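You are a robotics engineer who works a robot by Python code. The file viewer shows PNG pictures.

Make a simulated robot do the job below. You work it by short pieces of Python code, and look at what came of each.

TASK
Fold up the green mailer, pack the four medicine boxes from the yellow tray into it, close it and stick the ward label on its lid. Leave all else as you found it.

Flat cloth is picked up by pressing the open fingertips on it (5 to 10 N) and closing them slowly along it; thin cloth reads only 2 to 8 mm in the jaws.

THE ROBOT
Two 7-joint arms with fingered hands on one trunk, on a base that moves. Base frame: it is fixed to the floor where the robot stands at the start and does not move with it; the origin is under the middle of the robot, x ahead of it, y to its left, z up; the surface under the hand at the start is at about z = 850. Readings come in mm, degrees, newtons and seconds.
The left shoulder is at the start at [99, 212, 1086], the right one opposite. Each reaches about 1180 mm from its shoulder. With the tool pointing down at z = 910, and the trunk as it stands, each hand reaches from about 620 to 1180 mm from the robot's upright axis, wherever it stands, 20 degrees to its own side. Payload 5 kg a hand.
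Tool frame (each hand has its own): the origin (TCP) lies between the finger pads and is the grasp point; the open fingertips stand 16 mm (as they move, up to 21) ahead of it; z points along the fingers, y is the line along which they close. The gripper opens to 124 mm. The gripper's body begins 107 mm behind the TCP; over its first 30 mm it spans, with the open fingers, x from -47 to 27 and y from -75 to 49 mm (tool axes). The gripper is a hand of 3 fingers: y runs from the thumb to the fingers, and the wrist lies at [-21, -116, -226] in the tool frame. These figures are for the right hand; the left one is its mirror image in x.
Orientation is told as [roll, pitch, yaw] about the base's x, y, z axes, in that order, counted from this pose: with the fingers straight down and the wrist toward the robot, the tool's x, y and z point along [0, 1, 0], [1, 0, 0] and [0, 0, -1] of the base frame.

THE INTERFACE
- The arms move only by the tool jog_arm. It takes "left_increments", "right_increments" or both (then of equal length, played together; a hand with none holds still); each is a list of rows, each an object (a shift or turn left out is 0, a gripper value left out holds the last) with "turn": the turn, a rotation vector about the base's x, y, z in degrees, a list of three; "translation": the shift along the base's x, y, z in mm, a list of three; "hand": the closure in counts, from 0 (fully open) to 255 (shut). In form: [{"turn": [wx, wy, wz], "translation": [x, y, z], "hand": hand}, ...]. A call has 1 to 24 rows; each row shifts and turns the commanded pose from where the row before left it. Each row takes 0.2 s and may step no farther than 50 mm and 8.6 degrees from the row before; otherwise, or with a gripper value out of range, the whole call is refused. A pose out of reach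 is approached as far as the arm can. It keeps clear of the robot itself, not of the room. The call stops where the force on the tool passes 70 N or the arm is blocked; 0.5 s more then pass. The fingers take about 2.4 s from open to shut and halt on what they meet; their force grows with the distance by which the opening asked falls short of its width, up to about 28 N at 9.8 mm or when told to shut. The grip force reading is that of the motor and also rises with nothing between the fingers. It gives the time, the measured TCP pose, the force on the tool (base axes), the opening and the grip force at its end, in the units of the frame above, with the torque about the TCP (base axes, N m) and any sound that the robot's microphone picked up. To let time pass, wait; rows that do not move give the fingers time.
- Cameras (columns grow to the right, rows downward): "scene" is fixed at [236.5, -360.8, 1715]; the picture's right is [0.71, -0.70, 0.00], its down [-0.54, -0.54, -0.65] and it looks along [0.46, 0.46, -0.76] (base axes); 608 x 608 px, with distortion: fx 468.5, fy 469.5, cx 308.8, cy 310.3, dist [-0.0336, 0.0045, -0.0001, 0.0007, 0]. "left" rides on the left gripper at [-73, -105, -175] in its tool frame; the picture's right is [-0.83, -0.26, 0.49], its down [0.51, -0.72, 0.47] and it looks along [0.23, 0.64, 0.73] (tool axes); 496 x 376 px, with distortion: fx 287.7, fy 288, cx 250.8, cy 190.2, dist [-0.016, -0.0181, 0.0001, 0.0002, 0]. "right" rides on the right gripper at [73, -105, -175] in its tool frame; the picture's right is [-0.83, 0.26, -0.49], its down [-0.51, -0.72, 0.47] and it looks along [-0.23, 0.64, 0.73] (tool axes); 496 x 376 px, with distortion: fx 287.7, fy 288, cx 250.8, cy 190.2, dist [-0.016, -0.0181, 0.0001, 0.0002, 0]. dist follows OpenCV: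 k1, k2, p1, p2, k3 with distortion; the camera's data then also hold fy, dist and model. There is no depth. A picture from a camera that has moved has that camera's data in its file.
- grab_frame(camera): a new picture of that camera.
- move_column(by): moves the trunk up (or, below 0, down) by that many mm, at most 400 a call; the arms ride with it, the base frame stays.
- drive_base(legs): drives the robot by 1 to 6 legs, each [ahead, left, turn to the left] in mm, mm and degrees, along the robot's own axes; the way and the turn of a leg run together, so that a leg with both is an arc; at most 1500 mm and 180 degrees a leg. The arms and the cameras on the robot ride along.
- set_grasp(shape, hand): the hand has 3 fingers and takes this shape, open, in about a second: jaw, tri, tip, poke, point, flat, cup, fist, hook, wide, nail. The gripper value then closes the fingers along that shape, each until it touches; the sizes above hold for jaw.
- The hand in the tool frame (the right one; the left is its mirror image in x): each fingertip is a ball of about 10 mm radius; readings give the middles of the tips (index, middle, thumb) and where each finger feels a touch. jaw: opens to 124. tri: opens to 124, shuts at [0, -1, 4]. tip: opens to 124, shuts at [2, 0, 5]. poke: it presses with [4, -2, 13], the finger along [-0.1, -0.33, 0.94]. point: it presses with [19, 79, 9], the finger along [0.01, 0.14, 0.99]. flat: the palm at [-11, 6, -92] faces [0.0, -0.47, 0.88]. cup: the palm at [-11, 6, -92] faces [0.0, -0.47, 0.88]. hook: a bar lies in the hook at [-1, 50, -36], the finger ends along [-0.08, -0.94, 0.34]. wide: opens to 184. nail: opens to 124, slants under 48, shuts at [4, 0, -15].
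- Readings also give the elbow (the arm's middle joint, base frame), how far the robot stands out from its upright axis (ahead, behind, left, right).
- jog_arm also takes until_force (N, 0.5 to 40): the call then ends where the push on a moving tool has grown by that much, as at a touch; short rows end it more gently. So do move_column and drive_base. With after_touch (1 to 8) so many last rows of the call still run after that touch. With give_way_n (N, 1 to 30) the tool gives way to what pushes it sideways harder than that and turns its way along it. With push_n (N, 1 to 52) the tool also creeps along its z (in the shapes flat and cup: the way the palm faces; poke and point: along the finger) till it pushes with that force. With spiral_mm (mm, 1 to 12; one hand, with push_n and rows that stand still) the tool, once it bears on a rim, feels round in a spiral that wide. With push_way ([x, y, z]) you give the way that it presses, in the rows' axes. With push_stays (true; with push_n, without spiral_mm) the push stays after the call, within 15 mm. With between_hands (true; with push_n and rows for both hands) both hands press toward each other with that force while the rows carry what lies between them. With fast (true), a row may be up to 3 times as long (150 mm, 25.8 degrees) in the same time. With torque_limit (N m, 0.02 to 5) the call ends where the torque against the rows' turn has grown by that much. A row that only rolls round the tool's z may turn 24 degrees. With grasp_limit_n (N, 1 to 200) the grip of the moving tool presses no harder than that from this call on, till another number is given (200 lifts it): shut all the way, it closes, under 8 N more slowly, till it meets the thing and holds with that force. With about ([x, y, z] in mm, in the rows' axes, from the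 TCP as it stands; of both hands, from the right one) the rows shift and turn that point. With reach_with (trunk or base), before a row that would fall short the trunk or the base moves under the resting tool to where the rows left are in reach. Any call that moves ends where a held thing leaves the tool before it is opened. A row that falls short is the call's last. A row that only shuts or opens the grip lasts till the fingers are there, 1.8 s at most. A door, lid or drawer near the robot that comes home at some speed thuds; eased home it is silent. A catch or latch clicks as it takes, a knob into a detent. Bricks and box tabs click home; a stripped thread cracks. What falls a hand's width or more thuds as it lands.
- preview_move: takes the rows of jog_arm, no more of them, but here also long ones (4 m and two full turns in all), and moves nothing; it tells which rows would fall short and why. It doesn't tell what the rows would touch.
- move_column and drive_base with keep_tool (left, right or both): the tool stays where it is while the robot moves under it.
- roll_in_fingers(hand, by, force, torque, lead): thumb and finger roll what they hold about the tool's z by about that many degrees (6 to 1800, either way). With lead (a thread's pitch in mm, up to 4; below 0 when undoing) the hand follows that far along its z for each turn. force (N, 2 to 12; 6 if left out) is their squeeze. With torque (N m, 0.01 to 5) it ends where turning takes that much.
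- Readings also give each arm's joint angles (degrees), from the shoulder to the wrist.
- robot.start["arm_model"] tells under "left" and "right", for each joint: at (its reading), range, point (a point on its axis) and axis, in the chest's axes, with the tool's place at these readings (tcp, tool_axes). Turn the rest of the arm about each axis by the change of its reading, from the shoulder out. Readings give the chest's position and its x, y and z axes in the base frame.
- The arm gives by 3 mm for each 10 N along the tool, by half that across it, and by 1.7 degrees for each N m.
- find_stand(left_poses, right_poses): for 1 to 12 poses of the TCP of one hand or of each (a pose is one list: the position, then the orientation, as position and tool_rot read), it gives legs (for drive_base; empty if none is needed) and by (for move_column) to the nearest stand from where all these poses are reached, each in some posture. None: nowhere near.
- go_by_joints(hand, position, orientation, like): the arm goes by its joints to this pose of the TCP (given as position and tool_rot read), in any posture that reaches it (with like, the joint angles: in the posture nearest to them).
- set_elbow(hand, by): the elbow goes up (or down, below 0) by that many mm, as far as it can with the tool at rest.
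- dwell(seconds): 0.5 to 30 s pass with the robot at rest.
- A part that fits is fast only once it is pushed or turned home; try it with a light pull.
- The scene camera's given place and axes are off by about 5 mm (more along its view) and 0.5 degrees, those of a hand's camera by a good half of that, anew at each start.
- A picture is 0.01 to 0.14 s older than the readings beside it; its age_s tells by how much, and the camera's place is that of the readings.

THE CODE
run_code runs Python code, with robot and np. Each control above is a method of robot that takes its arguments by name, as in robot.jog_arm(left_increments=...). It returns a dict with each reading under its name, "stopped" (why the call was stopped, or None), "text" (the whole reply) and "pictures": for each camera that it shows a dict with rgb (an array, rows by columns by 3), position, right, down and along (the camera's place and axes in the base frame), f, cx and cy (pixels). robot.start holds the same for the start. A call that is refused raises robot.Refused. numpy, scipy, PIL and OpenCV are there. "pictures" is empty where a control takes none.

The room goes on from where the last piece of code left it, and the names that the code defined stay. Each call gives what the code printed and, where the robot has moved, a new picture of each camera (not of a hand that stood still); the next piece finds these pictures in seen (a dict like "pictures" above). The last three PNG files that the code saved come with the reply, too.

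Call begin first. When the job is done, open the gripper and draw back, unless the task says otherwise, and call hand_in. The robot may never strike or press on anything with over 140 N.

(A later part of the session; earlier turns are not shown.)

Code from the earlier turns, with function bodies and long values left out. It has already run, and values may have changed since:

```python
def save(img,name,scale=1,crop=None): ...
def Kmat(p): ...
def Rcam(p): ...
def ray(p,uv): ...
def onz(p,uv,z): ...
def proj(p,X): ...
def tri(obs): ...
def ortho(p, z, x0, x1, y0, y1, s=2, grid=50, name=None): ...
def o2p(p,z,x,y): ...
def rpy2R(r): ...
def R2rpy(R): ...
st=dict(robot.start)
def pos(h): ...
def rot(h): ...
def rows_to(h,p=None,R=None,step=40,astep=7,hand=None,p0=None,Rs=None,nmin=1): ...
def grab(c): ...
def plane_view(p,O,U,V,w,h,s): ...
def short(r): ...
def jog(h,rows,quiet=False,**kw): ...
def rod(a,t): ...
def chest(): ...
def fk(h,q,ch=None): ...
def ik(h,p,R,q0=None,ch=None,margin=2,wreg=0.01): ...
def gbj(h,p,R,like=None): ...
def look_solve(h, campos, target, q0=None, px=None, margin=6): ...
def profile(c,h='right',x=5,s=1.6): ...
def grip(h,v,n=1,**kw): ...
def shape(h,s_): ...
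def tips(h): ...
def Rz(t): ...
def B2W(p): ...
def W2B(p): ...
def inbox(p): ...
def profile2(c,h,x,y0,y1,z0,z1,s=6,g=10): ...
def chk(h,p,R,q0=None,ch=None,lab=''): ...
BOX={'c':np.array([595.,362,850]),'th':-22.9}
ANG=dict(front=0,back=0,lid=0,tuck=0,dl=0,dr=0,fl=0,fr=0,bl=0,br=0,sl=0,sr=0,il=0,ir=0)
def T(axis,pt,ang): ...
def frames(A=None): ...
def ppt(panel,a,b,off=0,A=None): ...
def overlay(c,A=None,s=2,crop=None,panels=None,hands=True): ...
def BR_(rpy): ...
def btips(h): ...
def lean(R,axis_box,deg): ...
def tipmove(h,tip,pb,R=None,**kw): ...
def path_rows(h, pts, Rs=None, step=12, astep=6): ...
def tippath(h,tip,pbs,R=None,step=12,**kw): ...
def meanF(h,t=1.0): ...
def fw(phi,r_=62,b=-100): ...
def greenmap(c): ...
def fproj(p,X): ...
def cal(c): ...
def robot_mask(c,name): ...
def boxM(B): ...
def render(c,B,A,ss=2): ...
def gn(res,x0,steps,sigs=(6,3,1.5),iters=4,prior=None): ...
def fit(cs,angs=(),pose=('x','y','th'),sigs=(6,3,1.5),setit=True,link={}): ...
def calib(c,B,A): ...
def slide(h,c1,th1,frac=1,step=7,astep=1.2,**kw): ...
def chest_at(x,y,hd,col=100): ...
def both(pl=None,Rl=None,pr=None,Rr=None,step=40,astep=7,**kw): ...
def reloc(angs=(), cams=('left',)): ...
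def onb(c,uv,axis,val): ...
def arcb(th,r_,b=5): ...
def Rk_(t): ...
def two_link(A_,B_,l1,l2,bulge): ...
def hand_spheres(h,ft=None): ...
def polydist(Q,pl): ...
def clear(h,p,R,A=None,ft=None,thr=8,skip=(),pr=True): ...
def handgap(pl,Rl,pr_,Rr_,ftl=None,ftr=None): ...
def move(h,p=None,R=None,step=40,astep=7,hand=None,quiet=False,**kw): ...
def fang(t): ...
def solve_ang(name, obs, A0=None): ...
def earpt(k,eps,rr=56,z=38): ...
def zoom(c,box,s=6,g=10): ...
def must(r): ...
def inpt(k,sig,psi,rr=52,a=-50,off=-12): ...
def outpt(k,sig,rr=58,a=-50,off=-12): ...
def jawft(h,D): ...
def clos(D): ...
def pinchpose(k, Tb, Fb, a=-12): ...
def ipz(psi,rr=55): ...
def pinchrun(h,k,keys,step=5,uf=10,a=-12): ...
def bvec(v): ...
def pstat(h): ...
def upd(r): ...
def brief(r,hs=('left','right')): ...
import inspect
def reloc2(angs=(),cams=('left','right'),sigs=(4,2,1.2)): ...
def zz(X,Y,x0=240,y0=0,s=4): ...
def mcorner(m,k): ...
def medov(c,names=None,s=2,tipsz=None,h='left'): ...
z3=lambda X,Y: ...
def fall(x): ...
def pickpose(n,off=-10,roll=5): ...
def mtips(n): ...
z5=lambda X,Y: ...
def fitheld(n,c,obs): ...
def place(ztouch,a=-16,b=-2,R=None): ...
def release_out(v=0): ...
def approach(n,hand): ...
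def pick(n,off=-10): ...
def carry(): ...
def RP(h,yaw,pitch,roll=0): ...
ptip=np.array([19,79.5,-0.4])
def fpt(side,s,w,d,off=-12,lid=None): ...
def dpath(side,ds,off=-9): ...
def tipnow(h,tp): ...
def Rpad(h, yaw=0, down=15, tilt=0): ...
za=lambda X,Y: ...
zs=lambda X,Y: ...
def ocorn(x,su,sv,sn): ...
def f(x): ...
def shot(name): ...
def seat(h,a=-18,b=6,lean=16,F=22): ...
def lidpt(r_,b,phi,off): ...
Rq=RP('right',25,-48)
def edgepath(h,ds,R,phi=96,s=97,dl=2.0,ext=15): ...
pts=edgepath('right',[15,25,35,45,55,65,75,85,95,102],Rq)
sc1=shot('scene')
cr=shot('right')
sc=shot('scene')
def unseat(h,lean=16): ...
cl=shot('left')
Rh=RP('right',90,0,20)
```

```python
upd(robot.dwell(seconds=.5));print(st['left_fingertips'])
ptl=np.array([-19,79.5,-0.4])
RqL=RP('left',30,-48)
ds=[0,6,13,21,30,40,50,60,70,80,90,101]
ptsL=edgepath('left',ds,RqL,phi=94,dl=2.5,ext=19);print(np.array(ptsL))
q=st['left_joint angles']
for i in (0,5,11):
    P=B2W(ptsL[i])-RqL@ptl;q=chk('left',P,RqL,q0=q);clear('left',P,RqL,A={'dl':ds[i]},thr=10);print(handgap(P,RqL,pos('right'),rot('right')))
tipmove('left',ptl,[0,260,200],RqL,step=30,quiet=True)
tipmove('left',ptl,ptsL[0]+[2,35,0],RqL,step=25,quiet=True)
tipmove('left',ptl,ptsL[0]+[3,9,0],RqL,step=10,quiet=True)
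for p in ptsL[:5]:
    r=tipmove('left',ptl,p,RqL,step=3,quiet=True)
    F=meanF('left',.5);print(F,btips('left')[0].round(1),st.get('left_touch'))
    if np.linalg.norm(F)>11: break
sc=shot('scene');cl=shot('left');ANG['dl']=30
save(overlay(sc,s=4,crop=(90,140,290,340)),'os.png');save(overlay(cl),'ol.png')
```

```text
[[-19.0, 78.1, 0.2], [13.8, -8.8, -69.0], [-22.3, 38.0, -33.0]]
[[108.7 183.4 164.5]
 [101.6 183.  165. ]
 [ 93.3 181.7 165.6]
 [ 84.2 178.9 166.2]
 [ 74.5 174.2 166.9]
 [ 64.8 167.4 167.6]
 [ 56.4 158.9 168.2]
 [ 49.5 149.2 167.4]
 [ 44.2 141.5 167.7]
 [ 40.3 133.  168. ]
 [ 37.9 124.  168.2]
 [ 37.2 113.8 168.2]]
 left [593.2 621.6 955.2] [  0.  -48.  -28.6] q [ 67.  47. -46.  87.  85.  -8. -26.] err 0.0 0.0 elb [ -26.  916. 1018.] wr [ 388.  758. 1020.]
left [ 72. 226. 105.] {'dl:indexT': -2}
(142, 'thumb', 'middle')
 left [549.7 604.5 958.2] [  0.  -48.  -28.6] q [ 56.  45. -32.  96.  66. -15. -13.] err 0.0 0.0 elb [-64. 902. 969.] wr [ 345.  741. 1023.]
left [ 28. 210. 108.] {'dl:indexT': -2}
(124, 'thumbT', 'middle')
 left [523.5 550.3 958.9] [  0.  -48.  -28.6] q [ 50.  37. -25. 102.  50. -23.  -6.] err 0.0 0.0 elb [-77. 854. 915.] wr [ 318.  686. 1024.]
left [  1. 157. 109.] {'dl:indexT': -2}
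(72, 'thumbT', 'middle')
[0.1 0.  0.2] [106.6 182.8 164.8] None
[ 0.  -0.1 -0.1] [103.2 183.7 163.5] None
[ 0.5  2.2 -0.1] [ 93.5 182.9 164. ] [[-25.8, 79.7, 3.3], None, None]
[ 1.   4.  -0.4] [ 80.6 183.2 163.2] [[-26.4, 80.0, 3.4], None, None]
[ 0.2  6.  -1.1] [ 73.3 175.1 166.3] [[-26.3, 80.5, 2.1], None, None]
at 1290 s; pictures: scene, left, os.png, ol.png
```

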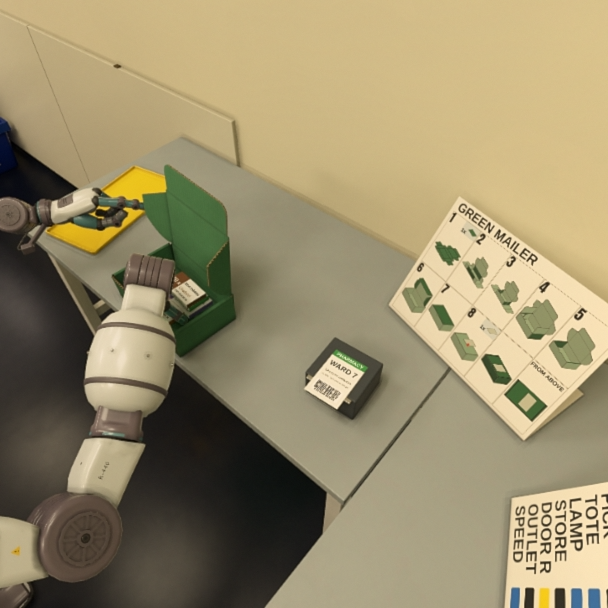

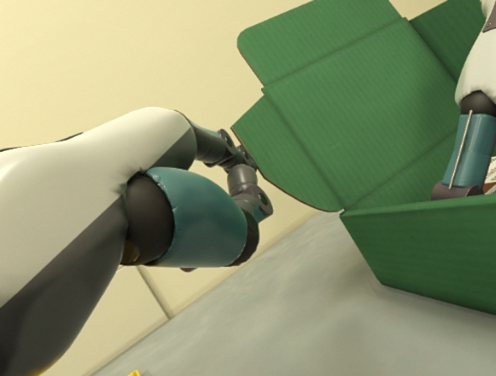

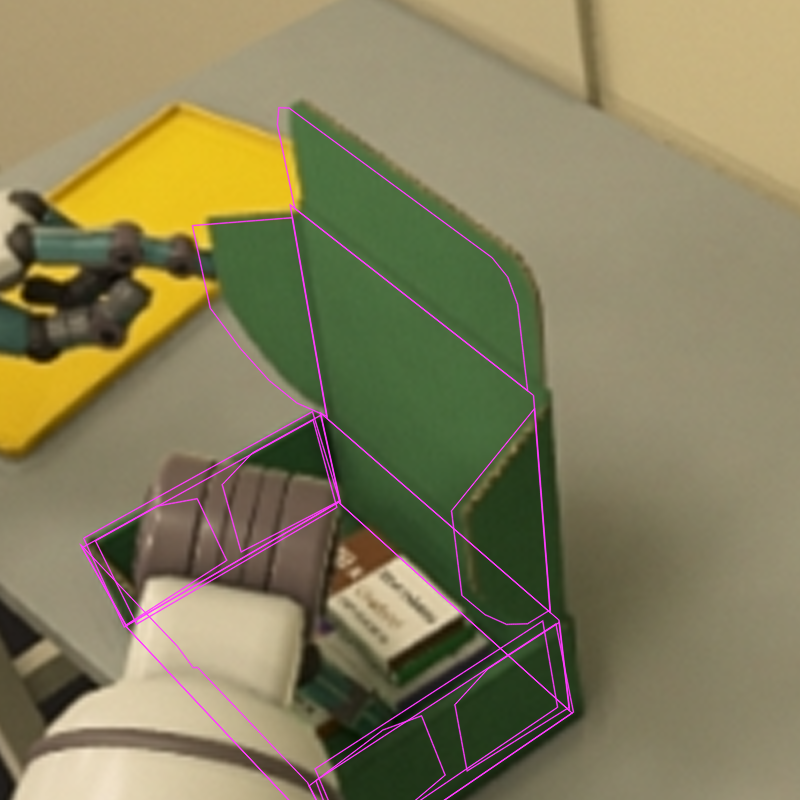

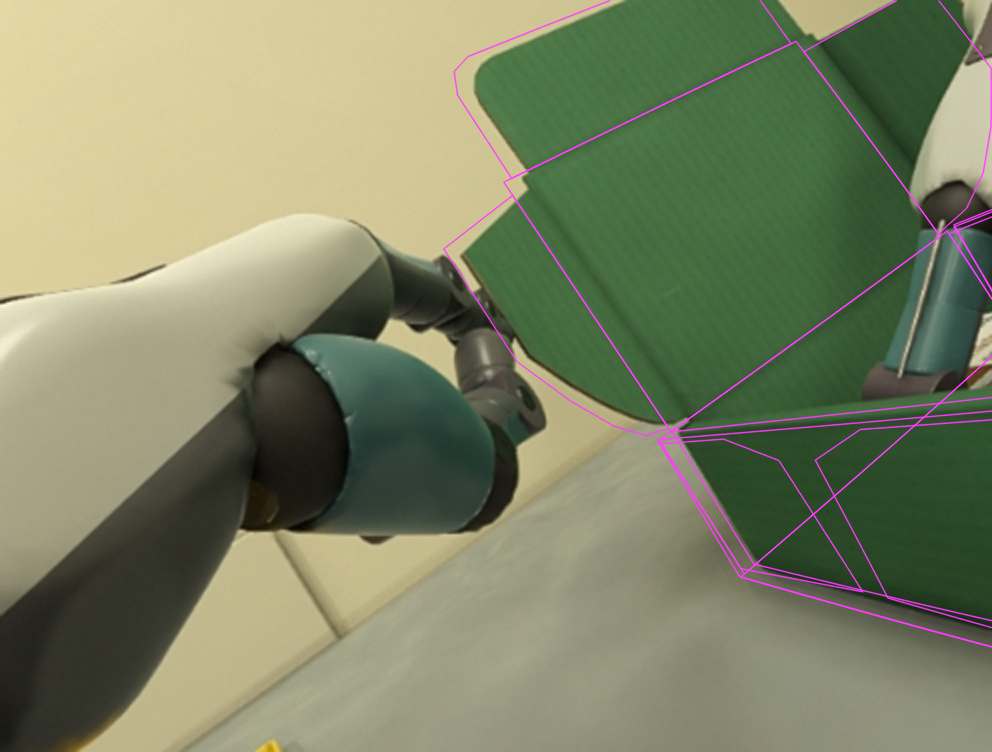

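```python
ANG['dl']=22
fit([cl,sc],['lid','dl'],sigs=(5,3,1.5))
save(overlay(sc,s=4,crop=(90,140,290,340)),'os.png');save(overlay(cl),'ol.png')
print(btips('left')[0],btips('right'),fpt('l',97,68.5,ANG['dl'],0),meanF('right'))
```

```text
fit {'x': 522.5, 'y': 383.8, 'th': -0.4, 'lid': -4.6, 'dl': 27.7} 1299.6
[ 71.5 187.1 166.3] [[-22.8  89.7  11.6]
 [ -1.   96.6  19.2]
 [-12.6 -47.6  14.3]] [ 66.  175.6 178.9] [-0.7  0.3 23.1]
at 1293 s; pictures: scene, os.png, ol.png
```

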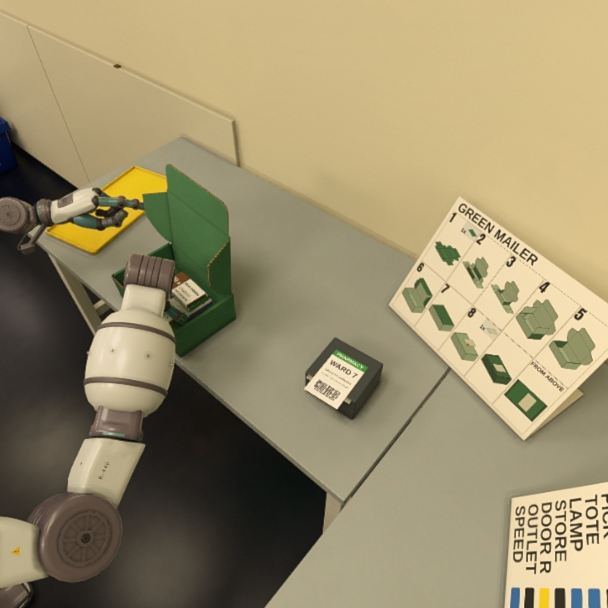

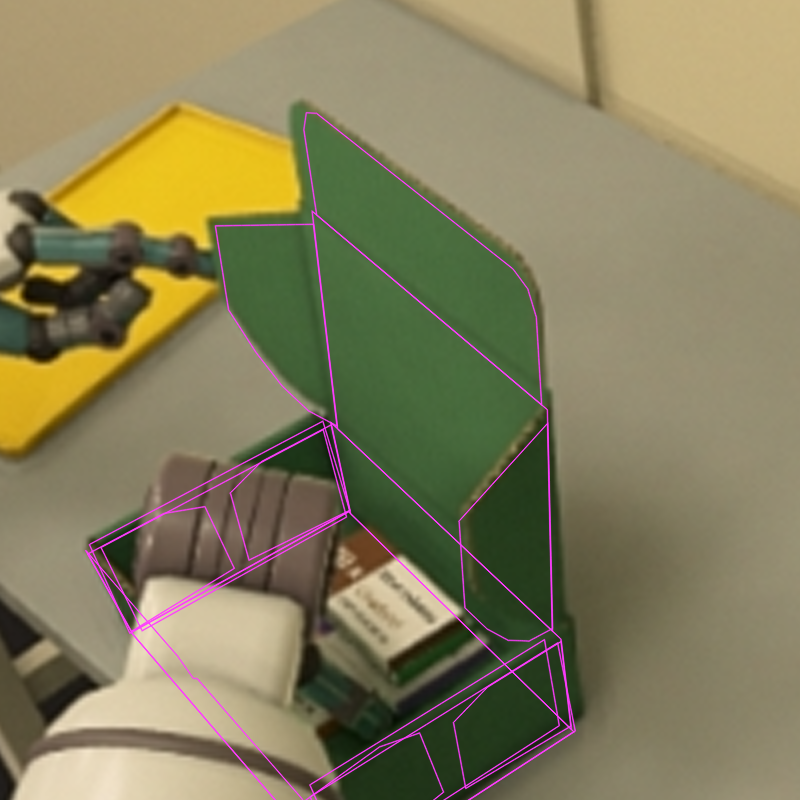

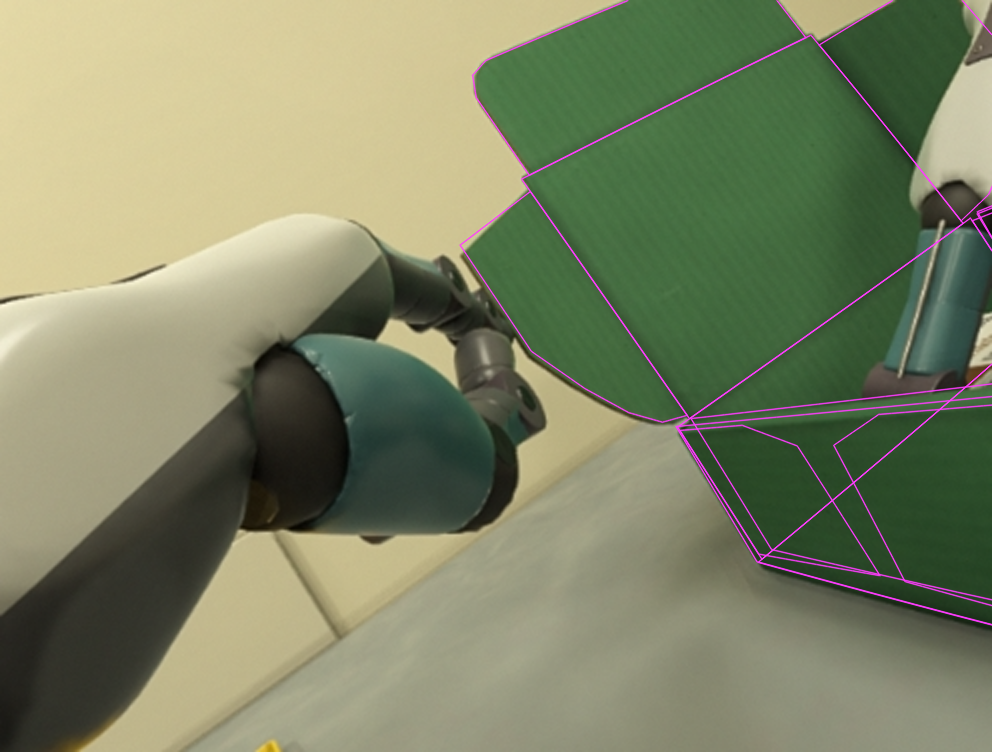

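```python
BOX['c'][:2]=[525.5,389];BOX['th']=0.3
RqL=rot('left')
ds=[32,40,50,60,70,80,90,101]
ptsL=edgepath('left',ds,RqL,phi=96,dl=2.5,ext=18)
for p in ptsL:
    r=tipmove('left',ptl,p,RqL,step=4,quiet=True)
    F=meanF('left',.5);print(F,btips('left')[0].round(1),st.get('left_touch'))
    if np.linalg.norm(F)>11: break
sc1=shot('scene');cl1=shot('left');ANG['dl']=100;ANG['lid']=-2.5
save(overlay(sc1,s=4,crop=(90,140,290,340)),'os1.png')
for p in (ptsL[-3],ptsL[-5],ptsL[-6]+[0,12,0],ptsL[-6]+[-70,60,30]): tipmove('left',ptl,p,RqL,step=12,quiet=True)
sc=shot('scene');cl=shot('left');ANG['dl']=75
save(overlay(sc,s=4,crop=(90,140,290,340)),'os.png');save(overlay(cl),'ol.png')
```

```text
[-0.   2.5 -0.6] [ 75.6 172.8 168. ] [[-27.1, 77.3, -9.3], None, None]
[ 0.7  2.1 -0.2] [ 67.5 168.5 168.6] [[-27.0, 77.5, -11.0], None, None]
[-0.1  2.6 -0.2] [ 57.6 162.1 168.5] [[-25.7, 76.7, -9.9], None, None]
[0.1 2.7 0.2] [ 52.9 150.4 169.7] [[-26.9, 75.9, -11.7], None, None]
[-0.1  1.9  0.7] [ 44.2 144.3 166.9] [[-26.8, 76.4, -3.5], None, None]
[-0.2  1.7  0.4] [ 42.2 132.1 168.3] [[-25.6, 84.8, 7.2], None, None]
[ 0.6  1.8 -0.4] [ 40.2 125.5 168.8] [[-24.7, 84.4, 7.7], None, None]
[ 0.2  2.1 -0.2] [ 38.5 114.7 167.9] [[-25.3, 84.8, 8.7], None, None]
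at 1315 s; pictures: scene, left, os1.png, os.png, ol.png
```

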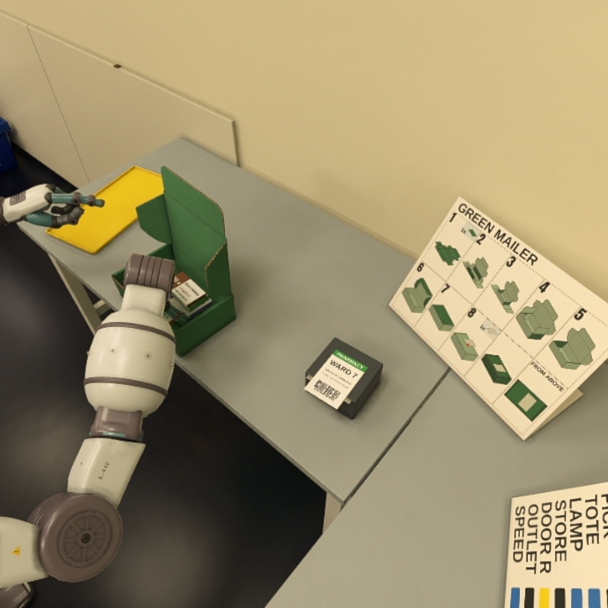

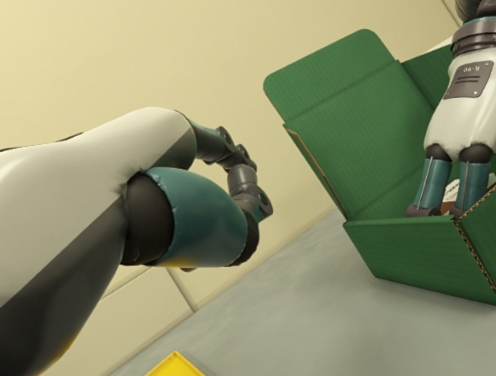

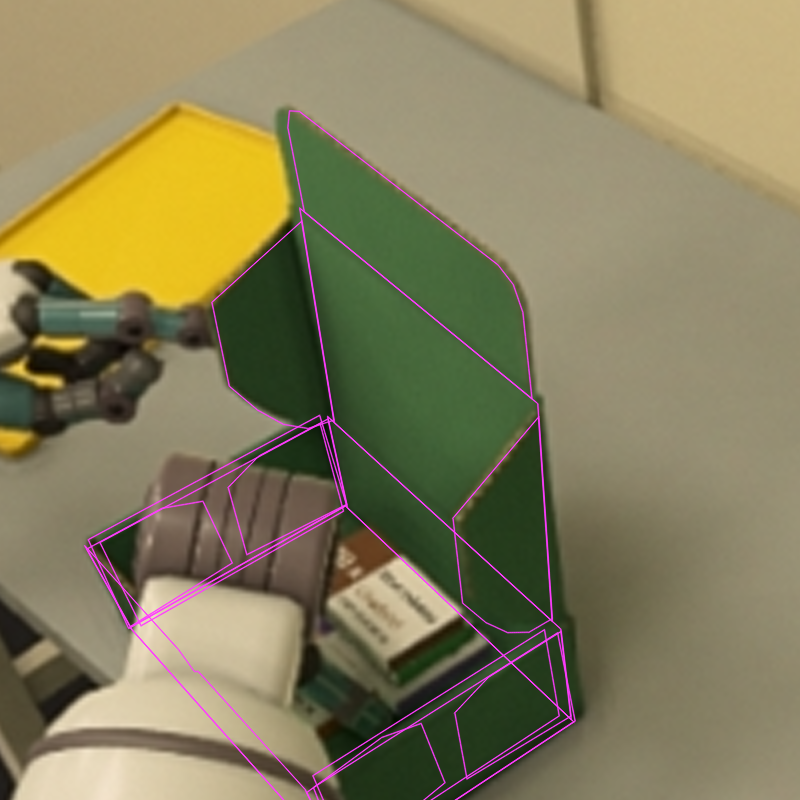

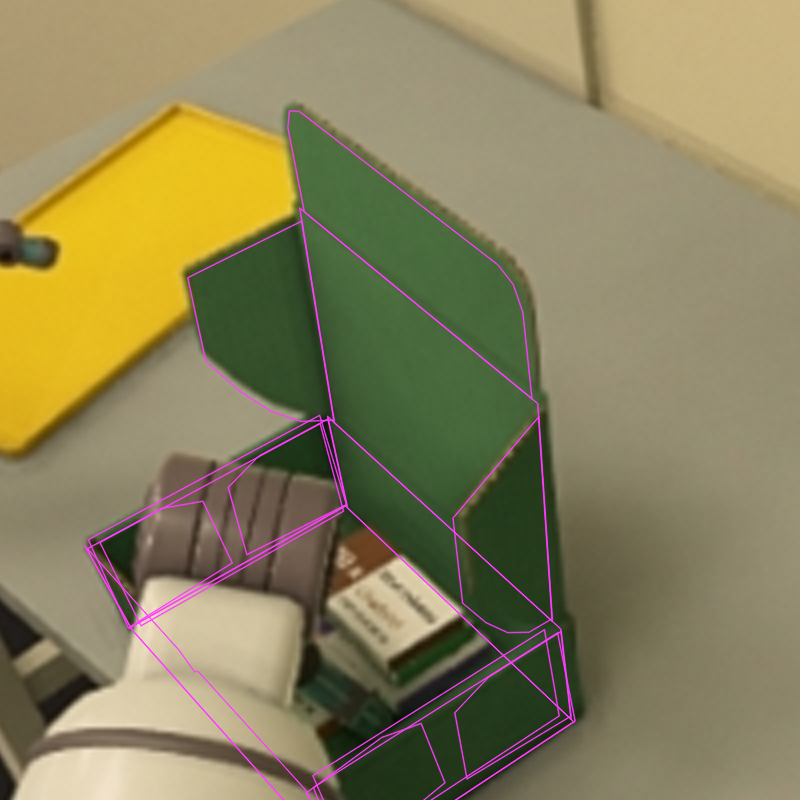

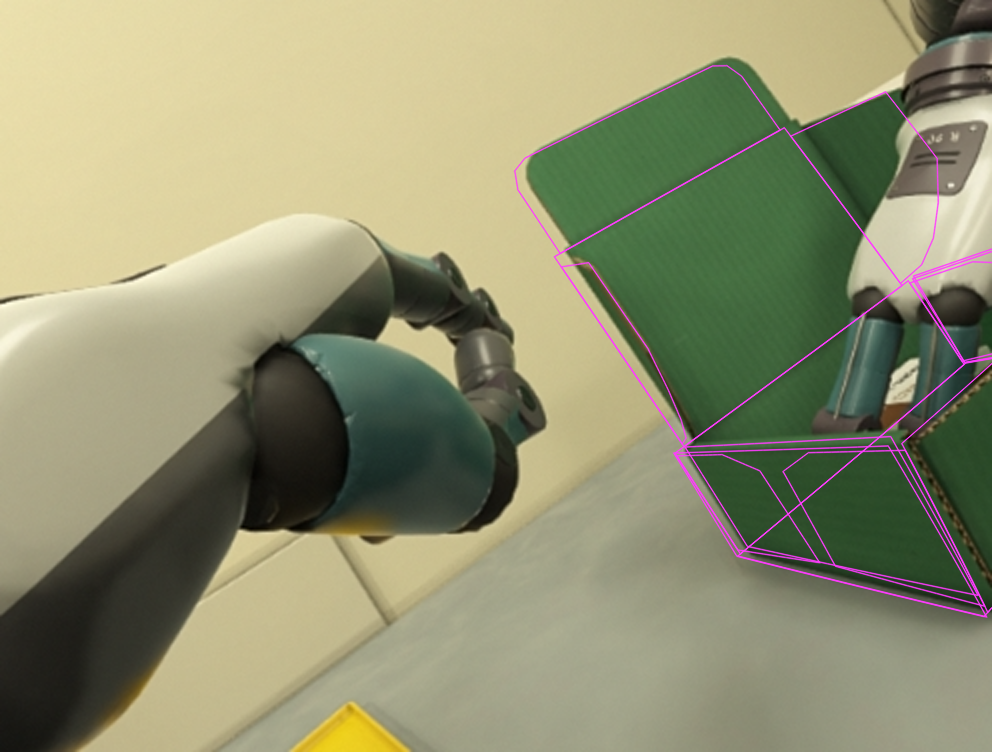

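```python
BOX['c'][:2]=[526,387.5];BOX['th']=0.3;ANG['lid']=-3.5;ANG['dl']=74;ANG['dr']=74
def tuckpose(t,phi=95,b=80,ext=18,dl=2.5,yaw=22):
    pit=np.interp(t,[0,20,60,100],[-57,-60,-70,-72]);R=RP('left',yaw,pit);Rb=Rz(BOX['th']).T@R
    A={'lid':180-ANG['back']-phi,'tuck':t};f=Rb@np.array([0,.14,.99]);f2=np.array([f[0],0,f[2]]);k=np.linalg.norm(f2);f2/=k
    n=np.array([f2[2],0,-f2[0]]);dn=np.degrees(np.arcsin(-f2[2]))
    if t<phi-dn: p=ppt('tuck',381,b,0,A)+ext*f-(11.5-dl)*n
    else: p=ppt('tuck',381-ext*k,b+ext*f[1],-11.5+dl,A)
    return p,R,A
q=st['left_joint angles']
for t in (0,20,40,60,80,103):
    p,R,A=tuckpose(t);P=B2W(p)-R@ptl;q=chk('left',P,R,q0=q,lab=str(t));clear('left',P,R,A=A,thr=12);print(p,handgap(P,R,pos('right'),rot('right')))
```

```text
0 left [ 615.3  495.6 1086.1] [ -0.  -57.  -21.7] q [103.  47. -90.  96. 146.  29. -65.] err 0.0 0.0 elb [  71.  909. 1181.] wr [ 389.  609. 1112.]
left [ 90. 108. 236.] {'tuck:indexT': -9}
[122.6  73.9 302.9] (111, 'thumb', 'palm')
20 left [ 593.8  494.  1082.8] [ -0.  -60.  -21.7] q [100.  49. -88. 100. 140.  32. -62.] err 0.0 0.0 elb [  58.  918. 1165.] wr [ 366.  607. 1095.]
left [ 68. 106. 233.] {'tuck:indexT': -9}
[ 97.7  73.7 301.9] (98, 'thumb', 'palm')
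40 left [ 576.7  491.4 1070.9] [  0.  -65.  -21.7] q [ 94.  49. -86. 101. 129.  36. -56.] err 0.0 0.0 elb [  47.  920. 1138.] wr [ 349.  605. 1061.]
left [ 51. 104. 221.] {'tuck:indexT': -9}
[ 74.9  73.6 293.1] (78, 'thumb', 'palm')
60 left [ 564.7  488.8 1052.5] [ -0.  -70.  -21.7] q [ 90.  48. -85. 100. 118.  40. -48.] err 0.0 0.0 elb [  41.  916. 1115.] wr [ 339.  602. 1021.]
left [ 39. 101. 202.] {'tuck:indexT': -9}
[ 56.9  73.4 277.3] (55, 'thumb', 'palm')
80 left [ 555.3  488.2 1029.9] [  0.  -71.  -21.7] q [ 88.  48. -86. 100. 114.  42. -46.] err 0.0 0.0 elb [  36.  914. 1102.] wr [330. 601. 994.]
left [ 30. 101. 180.] {'tuck:indexT': -9}
[ 46.3  73.4 255.2] (38, 'thumb', 'palm')
103 left [ 551.8  487.7 1006.8] [ -0.  -72.  -21.7] q [ 86.  47. -86.  98. 109.  44. -43.] err 0.0 0.0 elb [  35.  910. 1090.] wr [327. 600. 966.]
left [ 26. 100. 157.] {'tuck:indexT': -6}
[ 41.7  73.4 232.6] (22, 'thumb', 'middle')
at 1315 s; pictures: none, as the robot has not moved
```

```python
p0,R0,A=tuckpose(0)
tipmove('left',ptl,[-20,200,335],R0,step=30,quiet=True)
tipmove('left',ptl,p0+[4,0,30],R0,step=30)
print(st['left_joint angles'],st['left_elbow'])
cl=shot('left');save(overlay(cl),'ol0.png')
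r=tipmove('left',ptl,p0+[3,0,-5],R0,step=2.5,until_force=1.5)
print(btips('left')[0].round(1),p0,st.get('left_touch'))
cl=shot('left');sc=shot('scene');save(overlay(cl),'ol.png');save(overlay(sc,s=4,crop=(90,120,290,320)),'os.png')
```

```text
L: p[ 477.2  638.7 1032.3] r[ -4.1 -32.6 -16.7] F[ 0.6 -0.3 -0.6] w119.0 g0.1 |  left hand out of reach, approached as far as the arm can: row 3 (row 3: joint 3, 5 at its end (1 is at the shoulder); short by 5.0 mm and 2.0 degrees)
Traceback (most recent call last):
  File "code158", line 3, in <module>
    tipmove('left',ptl,[-20,200,335],R0,step=30,quiet=True)
    ~~~~~~~^^^^^^^^^^^^^^^^^^^^^^^^^^^^^^^^^^^^^^^^^^^^^^^^
  File "code32", line 7, in tipmove
    return move(h,B2W(pb)-R@tip,R,**kw)
  File "code54", line 47, in move
    if short(r): raise RuntimeError('out of reach')
                 ^^^^^^^^^^^^^^^^^^^^^^^^^^^^^^^^^^
RuntimeError: out of reach
at 1319 s; pictures: scene, left
```

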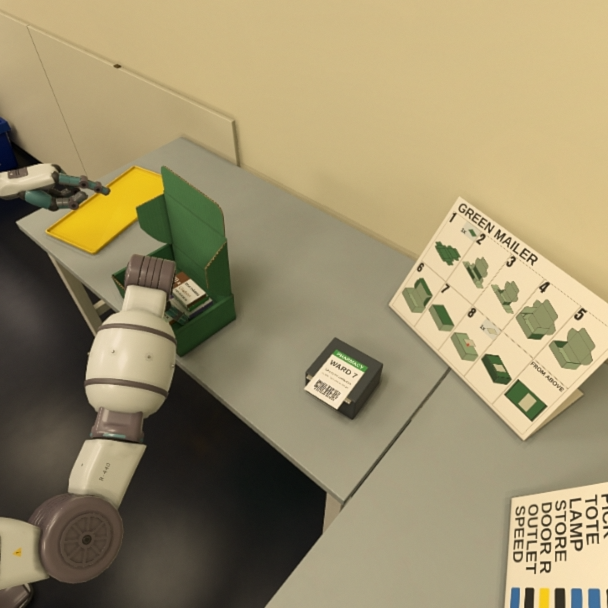

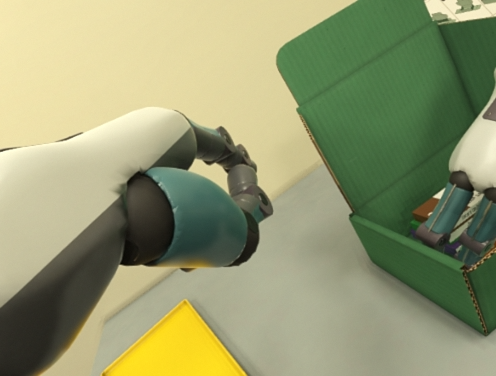

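```python
print(st['left_joint angles'],st['left_elbow'],R2rpy(RqL))
print(st['text'][-900:])
for q0 in ([50,10,-5,110,20,-50,-10],[60,25,-20,100,40,-30,-10]):
    q=q0
    for t in (0,40,80,103):
        p,R,A=tuckpose(t);P=B2W(p)-R@ptl;q=chk('left',P,R,q0=q,lab=str(t))
```

```text
[149.1, 56.5, -146.6, 112.3, 163.5, 23.1, -52.2] [-20.4, 969.2, 1386.7] [ 3.2  8.1 -6.8]
as the arm can: row 3 (row 3: joint 3, 5 at its end (1 is at the shoulder); short by 5.0 mm and 2.0 degrees)
right_position: [509.7, 406.3, 866.8]
right_tool_rot: [-20.4, -2.0, 91.3]
right_ft_force: [0.2, -0.7, 20.9]
right_still pressing with: 22
right_wrist_torque: [0.84, 0.13, -0.15]
right_width: 113.2
right_grasp_force: 0.0
right_shape: jaw
right_fingertips: [[8.8, 63.5, 6.6], [-14.7, 72.2, 5.5], [0.9, -71.3, 2.0]]
right_touch: [[12.6, 70.7, 13.4], -, [5.6, -80.0, 10.7]]
right_joint angles: [73.6, 20.0, -43.2, 83.7, 64.2, -69.2, -57.1]
right_elbow: [115.4, 21.9, 966.6]
left joints allow a turn about the tool's z of: [200.0, 0.0]
trunk travel left (down, up): [-451.0, 112.0]
robot x, y, heading: [-318.9, 360.1, 2.2]
stands out: [876.0, 260.0, 696.0, 448.0]
chest position: [-271.2, 359.1, 1264.8]
chest axes: [[0.901, 0.0295, -0.4327], [-0.0326, 0.9995, 0.0003], [0.4325, 0.0138, 0.9015]]
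0 left [ 682.8  474.  1104.2] [  0.  -57.  -21.7] q [ 84.   8. -30.  26.   0.  81.  26.] err 0.1 0.0 elb [ 159.  637. 1033.] wr [590. 633. 928.]
40 left [ 641.2  471.1 1098.5] [  0.  -65.  -21.7] q [ 80.   9. -28.  31.   1.  86.  21.] err 0.0 0.0 elb [ 141.  640. 1002.] wr [572. 620. 904.]
80 left [ 616.7  469.3 1064.2] [  0.  -71.  -21.7] q [ 82.   5. -28.  19.   1.  99.  18.] err 0.0 0.0 elb [ 154.  611. 1017.] wr [567. 611. 858.]
103 left [ 615.6  469.  1036.7] [  0.  -72.  -21.7] q [ 85.   3. -28.   9.   1. 105.  17.] err 3.6 1.8 elb [ 166.  591. 1036.] wr [559. 609. 833.]
0 left [ 682.8  474.  1104.2] [  0.  -57.  -21.7] q [ 86.  11. -45.  26.  15.  81.  23.] err 0.1 0.0 elb [ 162.  650. 1043.] wr [590. 633. 928.]
40 left [ 641.2  471.1 1098.5] [  0.  -65.  -21.7] q [ 82.  12. -43.  31.  15.  86.  17.] err 0.0 0.0 elb [ 145.  658. 1014.] wr [572. 620. 904.]
80 left [ 616.7  469.3 1064.2] [  0.  -71.  -21.7] q [ 83.   7. -42.  19.  15. 100.  15.] err 0.0 0.0 elb [ 156.  619. 1022.] wr [567. 611. 858.]
103 left [ 615.6  469.  1036.7] [  0.  -72.  -21.7] q [ 85.   4. -43.   9.  15. 106.  15.] err 3.6 1.8 elb [ 166.  591. 1036.] wr [559. 609. 833.]
at 1319 s; pictures: none, as the robot has not moved
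```

```python
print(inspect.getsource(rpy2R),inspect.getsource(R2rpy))
R0=np.array([[0,1,0],[1,0,0],[0,0,-1.]])
import types,dis,builtins
used=set()
def gl(co):
    for i in dis.get_instructions(co):
        if i.opname=='LOAD_GLOBAL': used.add(i.argval)
    for k in co.co_consts:
        if isinstance(k,types.CodeType): gl(k)
for k,v in list(globals().items()):
    if isinstance(v,types.FunctionType) and v.__code__.co_filename.startswith('code'): gl(v.__code__)
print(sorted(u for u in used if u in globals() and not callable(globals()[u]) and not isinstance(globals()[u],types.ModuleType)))
print(R2rpy(rot('left')),R2rpy(RqL))
for q0 in ([50,10,-5,110,20,-50,-10],[60,25,-20,100,40,-30,-10]):
    q=q0
    for t in (0,40,80,103):
        p,R,A_=tuckpose(t);P=B2W(p)-R@ptl;q=chk('left',P,R,q0=q,lab=str(t))
```

```text
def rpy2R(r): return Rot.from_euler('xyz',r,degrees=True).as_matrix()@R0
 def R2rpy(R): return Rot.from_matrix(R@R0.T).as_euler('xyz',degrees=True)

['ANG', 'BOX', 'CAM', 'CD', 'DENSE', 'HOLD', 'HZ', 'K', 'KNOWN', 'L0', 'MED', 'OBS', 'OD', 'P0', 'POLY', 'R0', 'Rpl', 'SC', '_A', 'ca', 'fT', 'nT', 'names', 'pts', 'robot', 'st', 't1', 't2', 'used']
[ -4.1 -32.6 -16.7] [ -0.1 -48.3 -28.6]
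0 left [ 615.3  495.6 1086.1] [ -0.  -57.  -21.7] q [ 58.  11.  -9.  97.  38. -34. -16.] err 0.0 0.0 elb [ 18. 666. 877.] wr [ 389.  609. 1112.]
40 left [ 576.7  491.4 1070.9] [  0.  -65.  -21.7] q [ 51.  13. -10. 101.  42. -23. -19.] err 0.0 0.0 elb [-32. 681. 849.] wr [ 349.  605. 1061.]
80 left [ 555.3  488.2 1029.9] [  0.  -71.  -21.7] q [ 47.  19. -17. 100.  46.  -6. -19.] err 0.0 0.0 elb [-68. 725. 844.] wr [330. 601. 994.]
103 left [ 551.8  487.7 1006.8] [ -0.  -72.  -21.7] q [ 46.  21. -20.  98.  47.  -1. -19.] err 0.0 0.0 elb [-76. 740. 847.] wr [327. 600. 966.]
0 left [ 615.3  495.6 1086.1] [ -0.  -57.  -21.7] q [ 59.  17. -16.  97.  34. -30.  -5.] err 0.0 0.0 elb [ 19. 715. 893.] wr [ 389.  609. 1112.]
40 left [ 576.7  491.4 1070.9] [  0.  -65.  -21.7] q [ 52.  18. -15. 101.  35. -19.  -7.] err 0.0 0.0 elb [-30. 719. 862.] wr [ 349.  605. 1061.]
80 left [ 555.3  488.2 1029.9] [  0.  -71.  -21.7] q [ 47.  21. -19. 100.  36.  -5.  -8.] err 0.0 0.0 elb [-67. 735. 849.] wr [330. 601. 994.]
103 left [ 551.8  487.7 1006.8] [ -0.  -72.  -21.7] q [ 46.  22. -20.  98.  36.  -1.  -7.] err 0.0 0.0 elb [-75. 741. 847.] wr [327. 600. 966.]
at 1319 s; pictures: none, as the robot has not moved
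```

```python
r=upd(robot.set_elbow(hand='left',by=-200));brief(r,('left',));print(st['left_joint angles'],st['left_elbow'])
r=upd(robot.set_elbow(hand='left',by=-200));brief(r,('left',));print(st['left_joint angles'],st['left_elbow'])
```

```text
L: p[ 476.6  637.5 1032.2] r[ -3.8 -32.6 -17.1] F[-0.4  0.2  0.7] w119.0 g0.1 |  left hand out of reach, approached as far as the arm can: row 1
[149.4, 56.4, -146.9, 112.4, 163.8, 23.1, -52.4] [-19.3, 971.6, 1389.4]
L: p[ 476.5  637.8 1032.1] r[ -3.8 -32.6 -17.1] F[-0.1  0.2  0.2] w119.0 g0.0 |  left hand out of reach, approached as far as the arm can: row 1
[149.4, 56.4, -146.9, 112.4, 163.8, 23.1, -52.4] [-19.3, 971.6, 1389.4]
at 1323 s; pictures: scene
```

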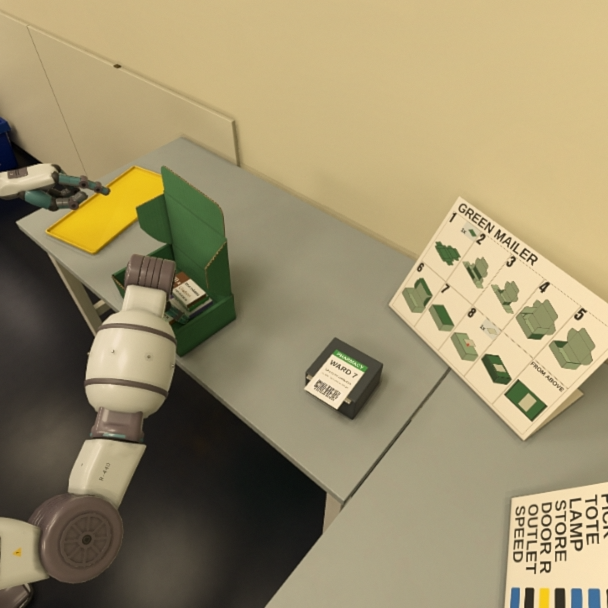

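```python
qa=np.array(st['left_joint angles'])
Rg=RP('left',25,-45)
for tgt in ([-40,300,330],[-60,350,360]):
    Pg=B2W(tgt)-Rg@ptl;qb=chk('left',Pg,Rg,q0=[55,30,-20,105,45,-35,-10])
    for u in np.linspace(0,1,7):
        P_,R_,J=fk('left',qa+(qb-qa)*u);S_,Rr_,N_=hand_spheres('left');Wd=S_@R_.T+P_
        print(round(u,2),W2B(P_).round(),'min z',round((Wd[:,2]-Rr_).min()-850),'min b',round((np.array([W2B(w)[1] for w in Wd])-Rr_).min()),'elb',J[3].round())
```

```text
left [ 441.6  727.9 1123.5] [  0.  -45.  -24.7] q [ 45.  48.   2. 113.  68. -43.  -9.] err 0.0 0.0 elb [-135.  932.  966.] wr [ 231.  848. 1201.]
0.0 [-48. 251. 183.] min z 209 min b 203 elb [ -23.  967. 1388.]
0.17 [-73.  83. 220.] min z 241 min b 24 elb [  20.  955. 1322.]
0.33 [-110.  -10.  268.] min z 281 min b -72 elb [  40.  945. 1245.]
0.5 [-125.  -27.  312.] min z 304 min b -87 elb [  35.  938. 1164.]
0.67 [-110.   28.  333.] min z 318 min b -31 elb [   3.  934. 1085.]
0.83 [-82. 152. 320.] min z 314 min b 94 elb [ -54.  932. 1017.]
1.0 [-83. 341. 274.] min z 285 min b 290 elb [-135.  932.  966.]
 left [ 421.3  777.8 1153.5] [  0.  -45.  -24.7] q [ 43.  48.  10. 112.  75. -49. -14.] err 0.0 0.0 elb [-143.  936.  968.] wr [ 211.  898. 1231.]
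0.0 [-48. 251. 183.] min z 209 min b 203 elb [ -23.  967. 1388.]
0.17 [-72.  79. 230.] min z 251 min b 20 elb [  20.  955. 1322.]
0.33 [-108.  -11.  290.] min z 298 min b -72 elb [  40.  945. 1245.]
0.5 [-123.  -18.  342.] min z 329 min b -77 elb [  33.  939. 1164.]
0.67 [-108.   51.  367.] min z 347 min b -7 elb [  -0.  936. 1085.]
0.83 [-86. 191. 354.] min z 344 min b 133 elb [ -60.  936. 1017.]
1.0 [-103.  391.  304.] min z 315 min b 340 elb [-143.  936.  968.]
at 1323 s; pictures: none, as the robot has not moved
```

```python
pS,RS,A_=tuckpose(0)
Ps=[B2W([10,215,285])-RP('left',25,-52)@ptl,B2W([60,150,340])-RS@ptl,B2W(pS+[4,0,30])-RS@ptl];Rs_=[RP('left',25,-52),RS,RS]
for t in (0,30,60,103):
    p,R,A_=tuckpose(t);Ps.append(B2W(p)-R@ptl);Rs_.append(R)
rows=path_rows('left',Ps,Rs_,step=45,astep=8);print(len(rows))
print(robot.preview_move(left_increments=rows)['text'])
```

```text
14
every row is in reach
left fingertips at the last pose, as now bent (base frame): [[567.0, 463.0, 1081.0], [493.0, 528.0, 1021.0], [525.0, 475.0, 1053.0]]
at 1325 s; pictures: scene
```

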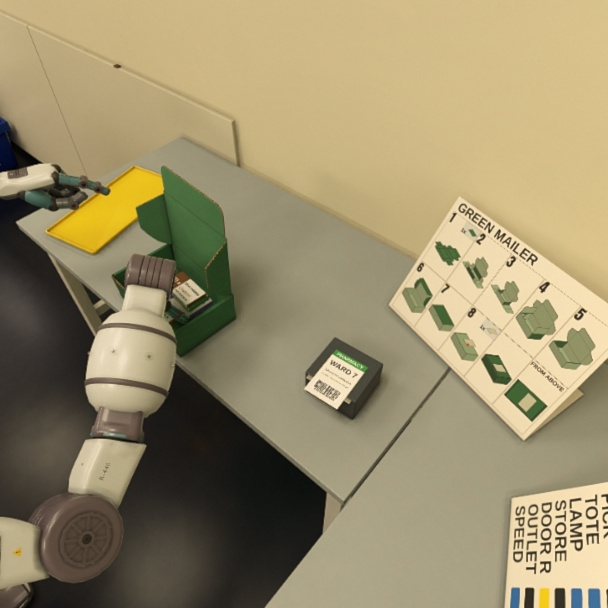

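```python
for P,R in zip(Ps[:3],Rs_[:3]):
    move('left',P,R,step=30,quiet=True);print(st['left_joint angles'],st['left_elbow'])
cl=shot('left');save(overlay(cl),'ol0.png')
r=tipmove('left',ptl,pS+[3,0,-6],RS,step=2.5,until_force=1.5)
print(btips('left')[0].round(1),pS,st.get('left_touch'))
cl=shot('left');sc=shot('scene');save(overlay(cl),'ol.png');save(overlay(sc,s=4,crop=(90,120,290,320)),'os.png')
```

```text
[128.8, 65.8, -123.4, 109.5, 127.7, 25.6, -36.6] [-46.9, 1005.0, 1286.6]
[129.0, 55.8, -121.1, 106.7, 138.2, 35.5, -42.6] [21.5, 960.4, 1305.1]
[127.3, 43.4, -120.1, 97.2, 143.7, 37.5, -43.0] [99.8, 888.1, 1312.4]
L: p[ 618.2  495.3 1090.2] r[ -0.1 -57.  -21.6] F[0.  0.1 1.4] w119.0 g0.1 Tx-- |  STOP:stopped in row 13 (left hand): the force on the tool changed by as much as was asked; the 
[124.9  74.2 304.4] [122.6  73.9 302.9] [[-20.3, 65.7, -15.7], None, None]
at 1335 s; pictures: scene, left, ol0.png, ol.png, os.png
```

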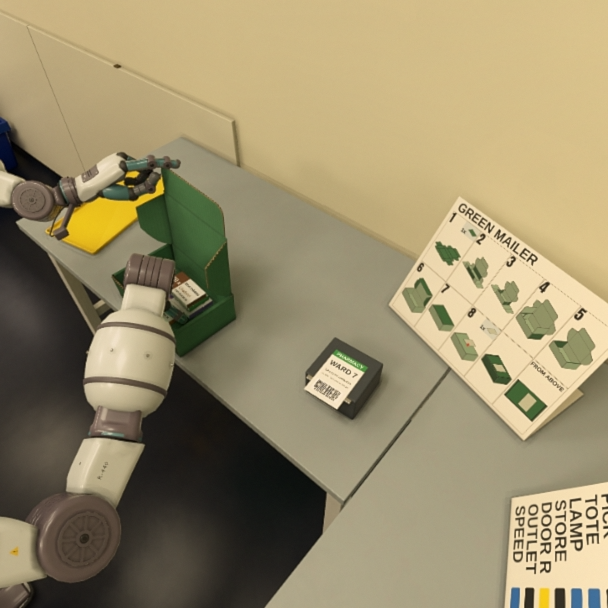

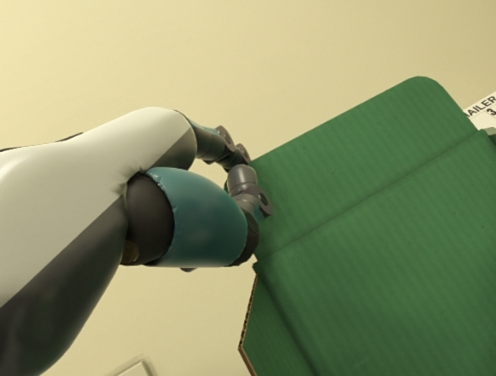

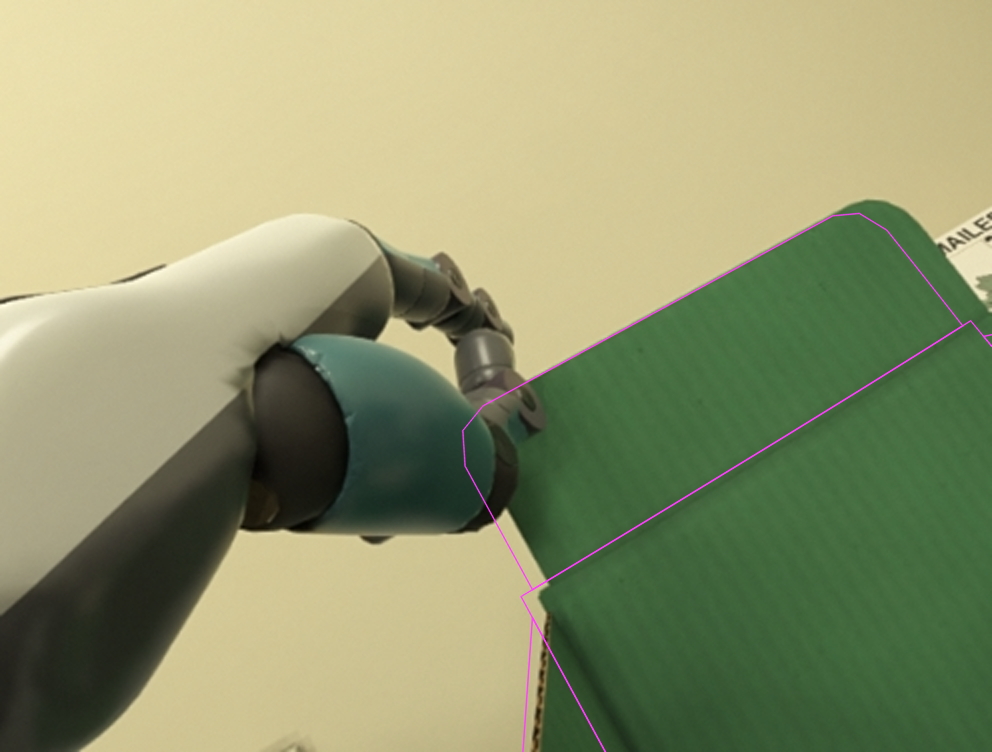

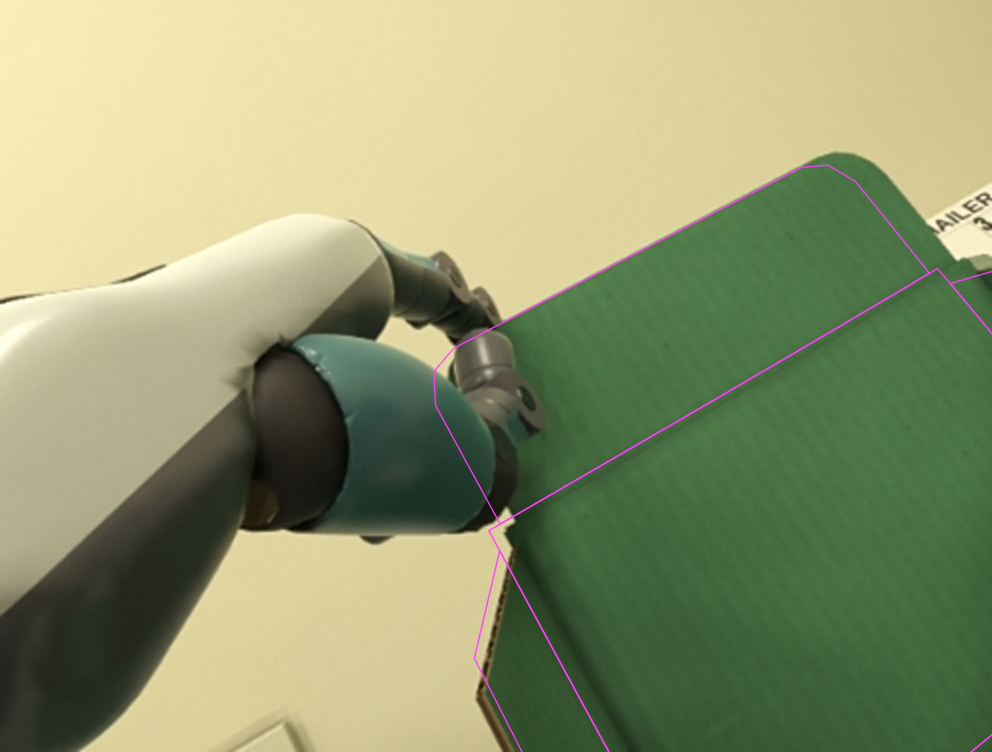

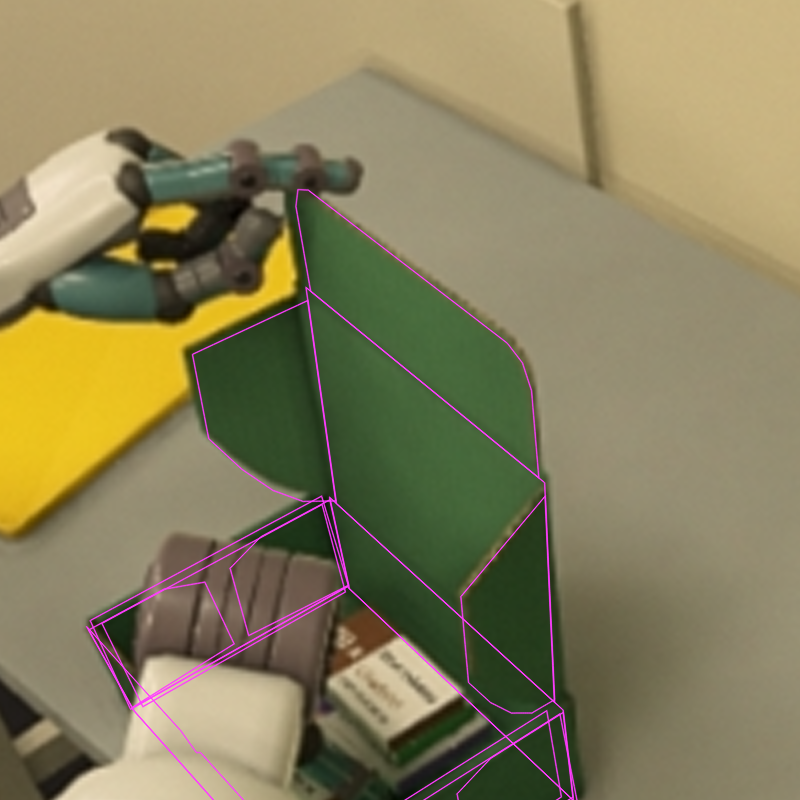

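```python
def tuckgo(ts,**kw):
    for t in ts:
        p,R,A_=tuckpose(t,**kw)
        r=tipmove('left',ptl,p,R,step=3,astep=2,quiet=True)
        F=meanF('left',.5);print(t,F,btips('left')[0].round(1),st.get('left_touch'))
        if np.linalg.norm(F)>16 or r['stopped']: break
    return A_
A_=tuckgo([4,10,18,27],dl=4)
cl=shot('left');sc=shot('scene');save(overlay(cl,A_),'ol.png');save(overlay(sc,A_,s=4,crop=(90,120,290,320)),'os.png')
```

```text
4 [0.4 0.9 6.1] [115.8  72.7 305. ] [[-20.3, 66.8, -17.3], None, None]
10 [ 0.5 -1.1 12.1] [109.7  75.  306. ] [[-18.6, 68.4, -19.2], None, None]
18 [-0.3 -1.1 18. ] [ 96.1  74.8 305. ] [[-19.7, 68.7, -18.8], None, None]
at 1343 s; pictures: scene, left, ol.png, os.png
```

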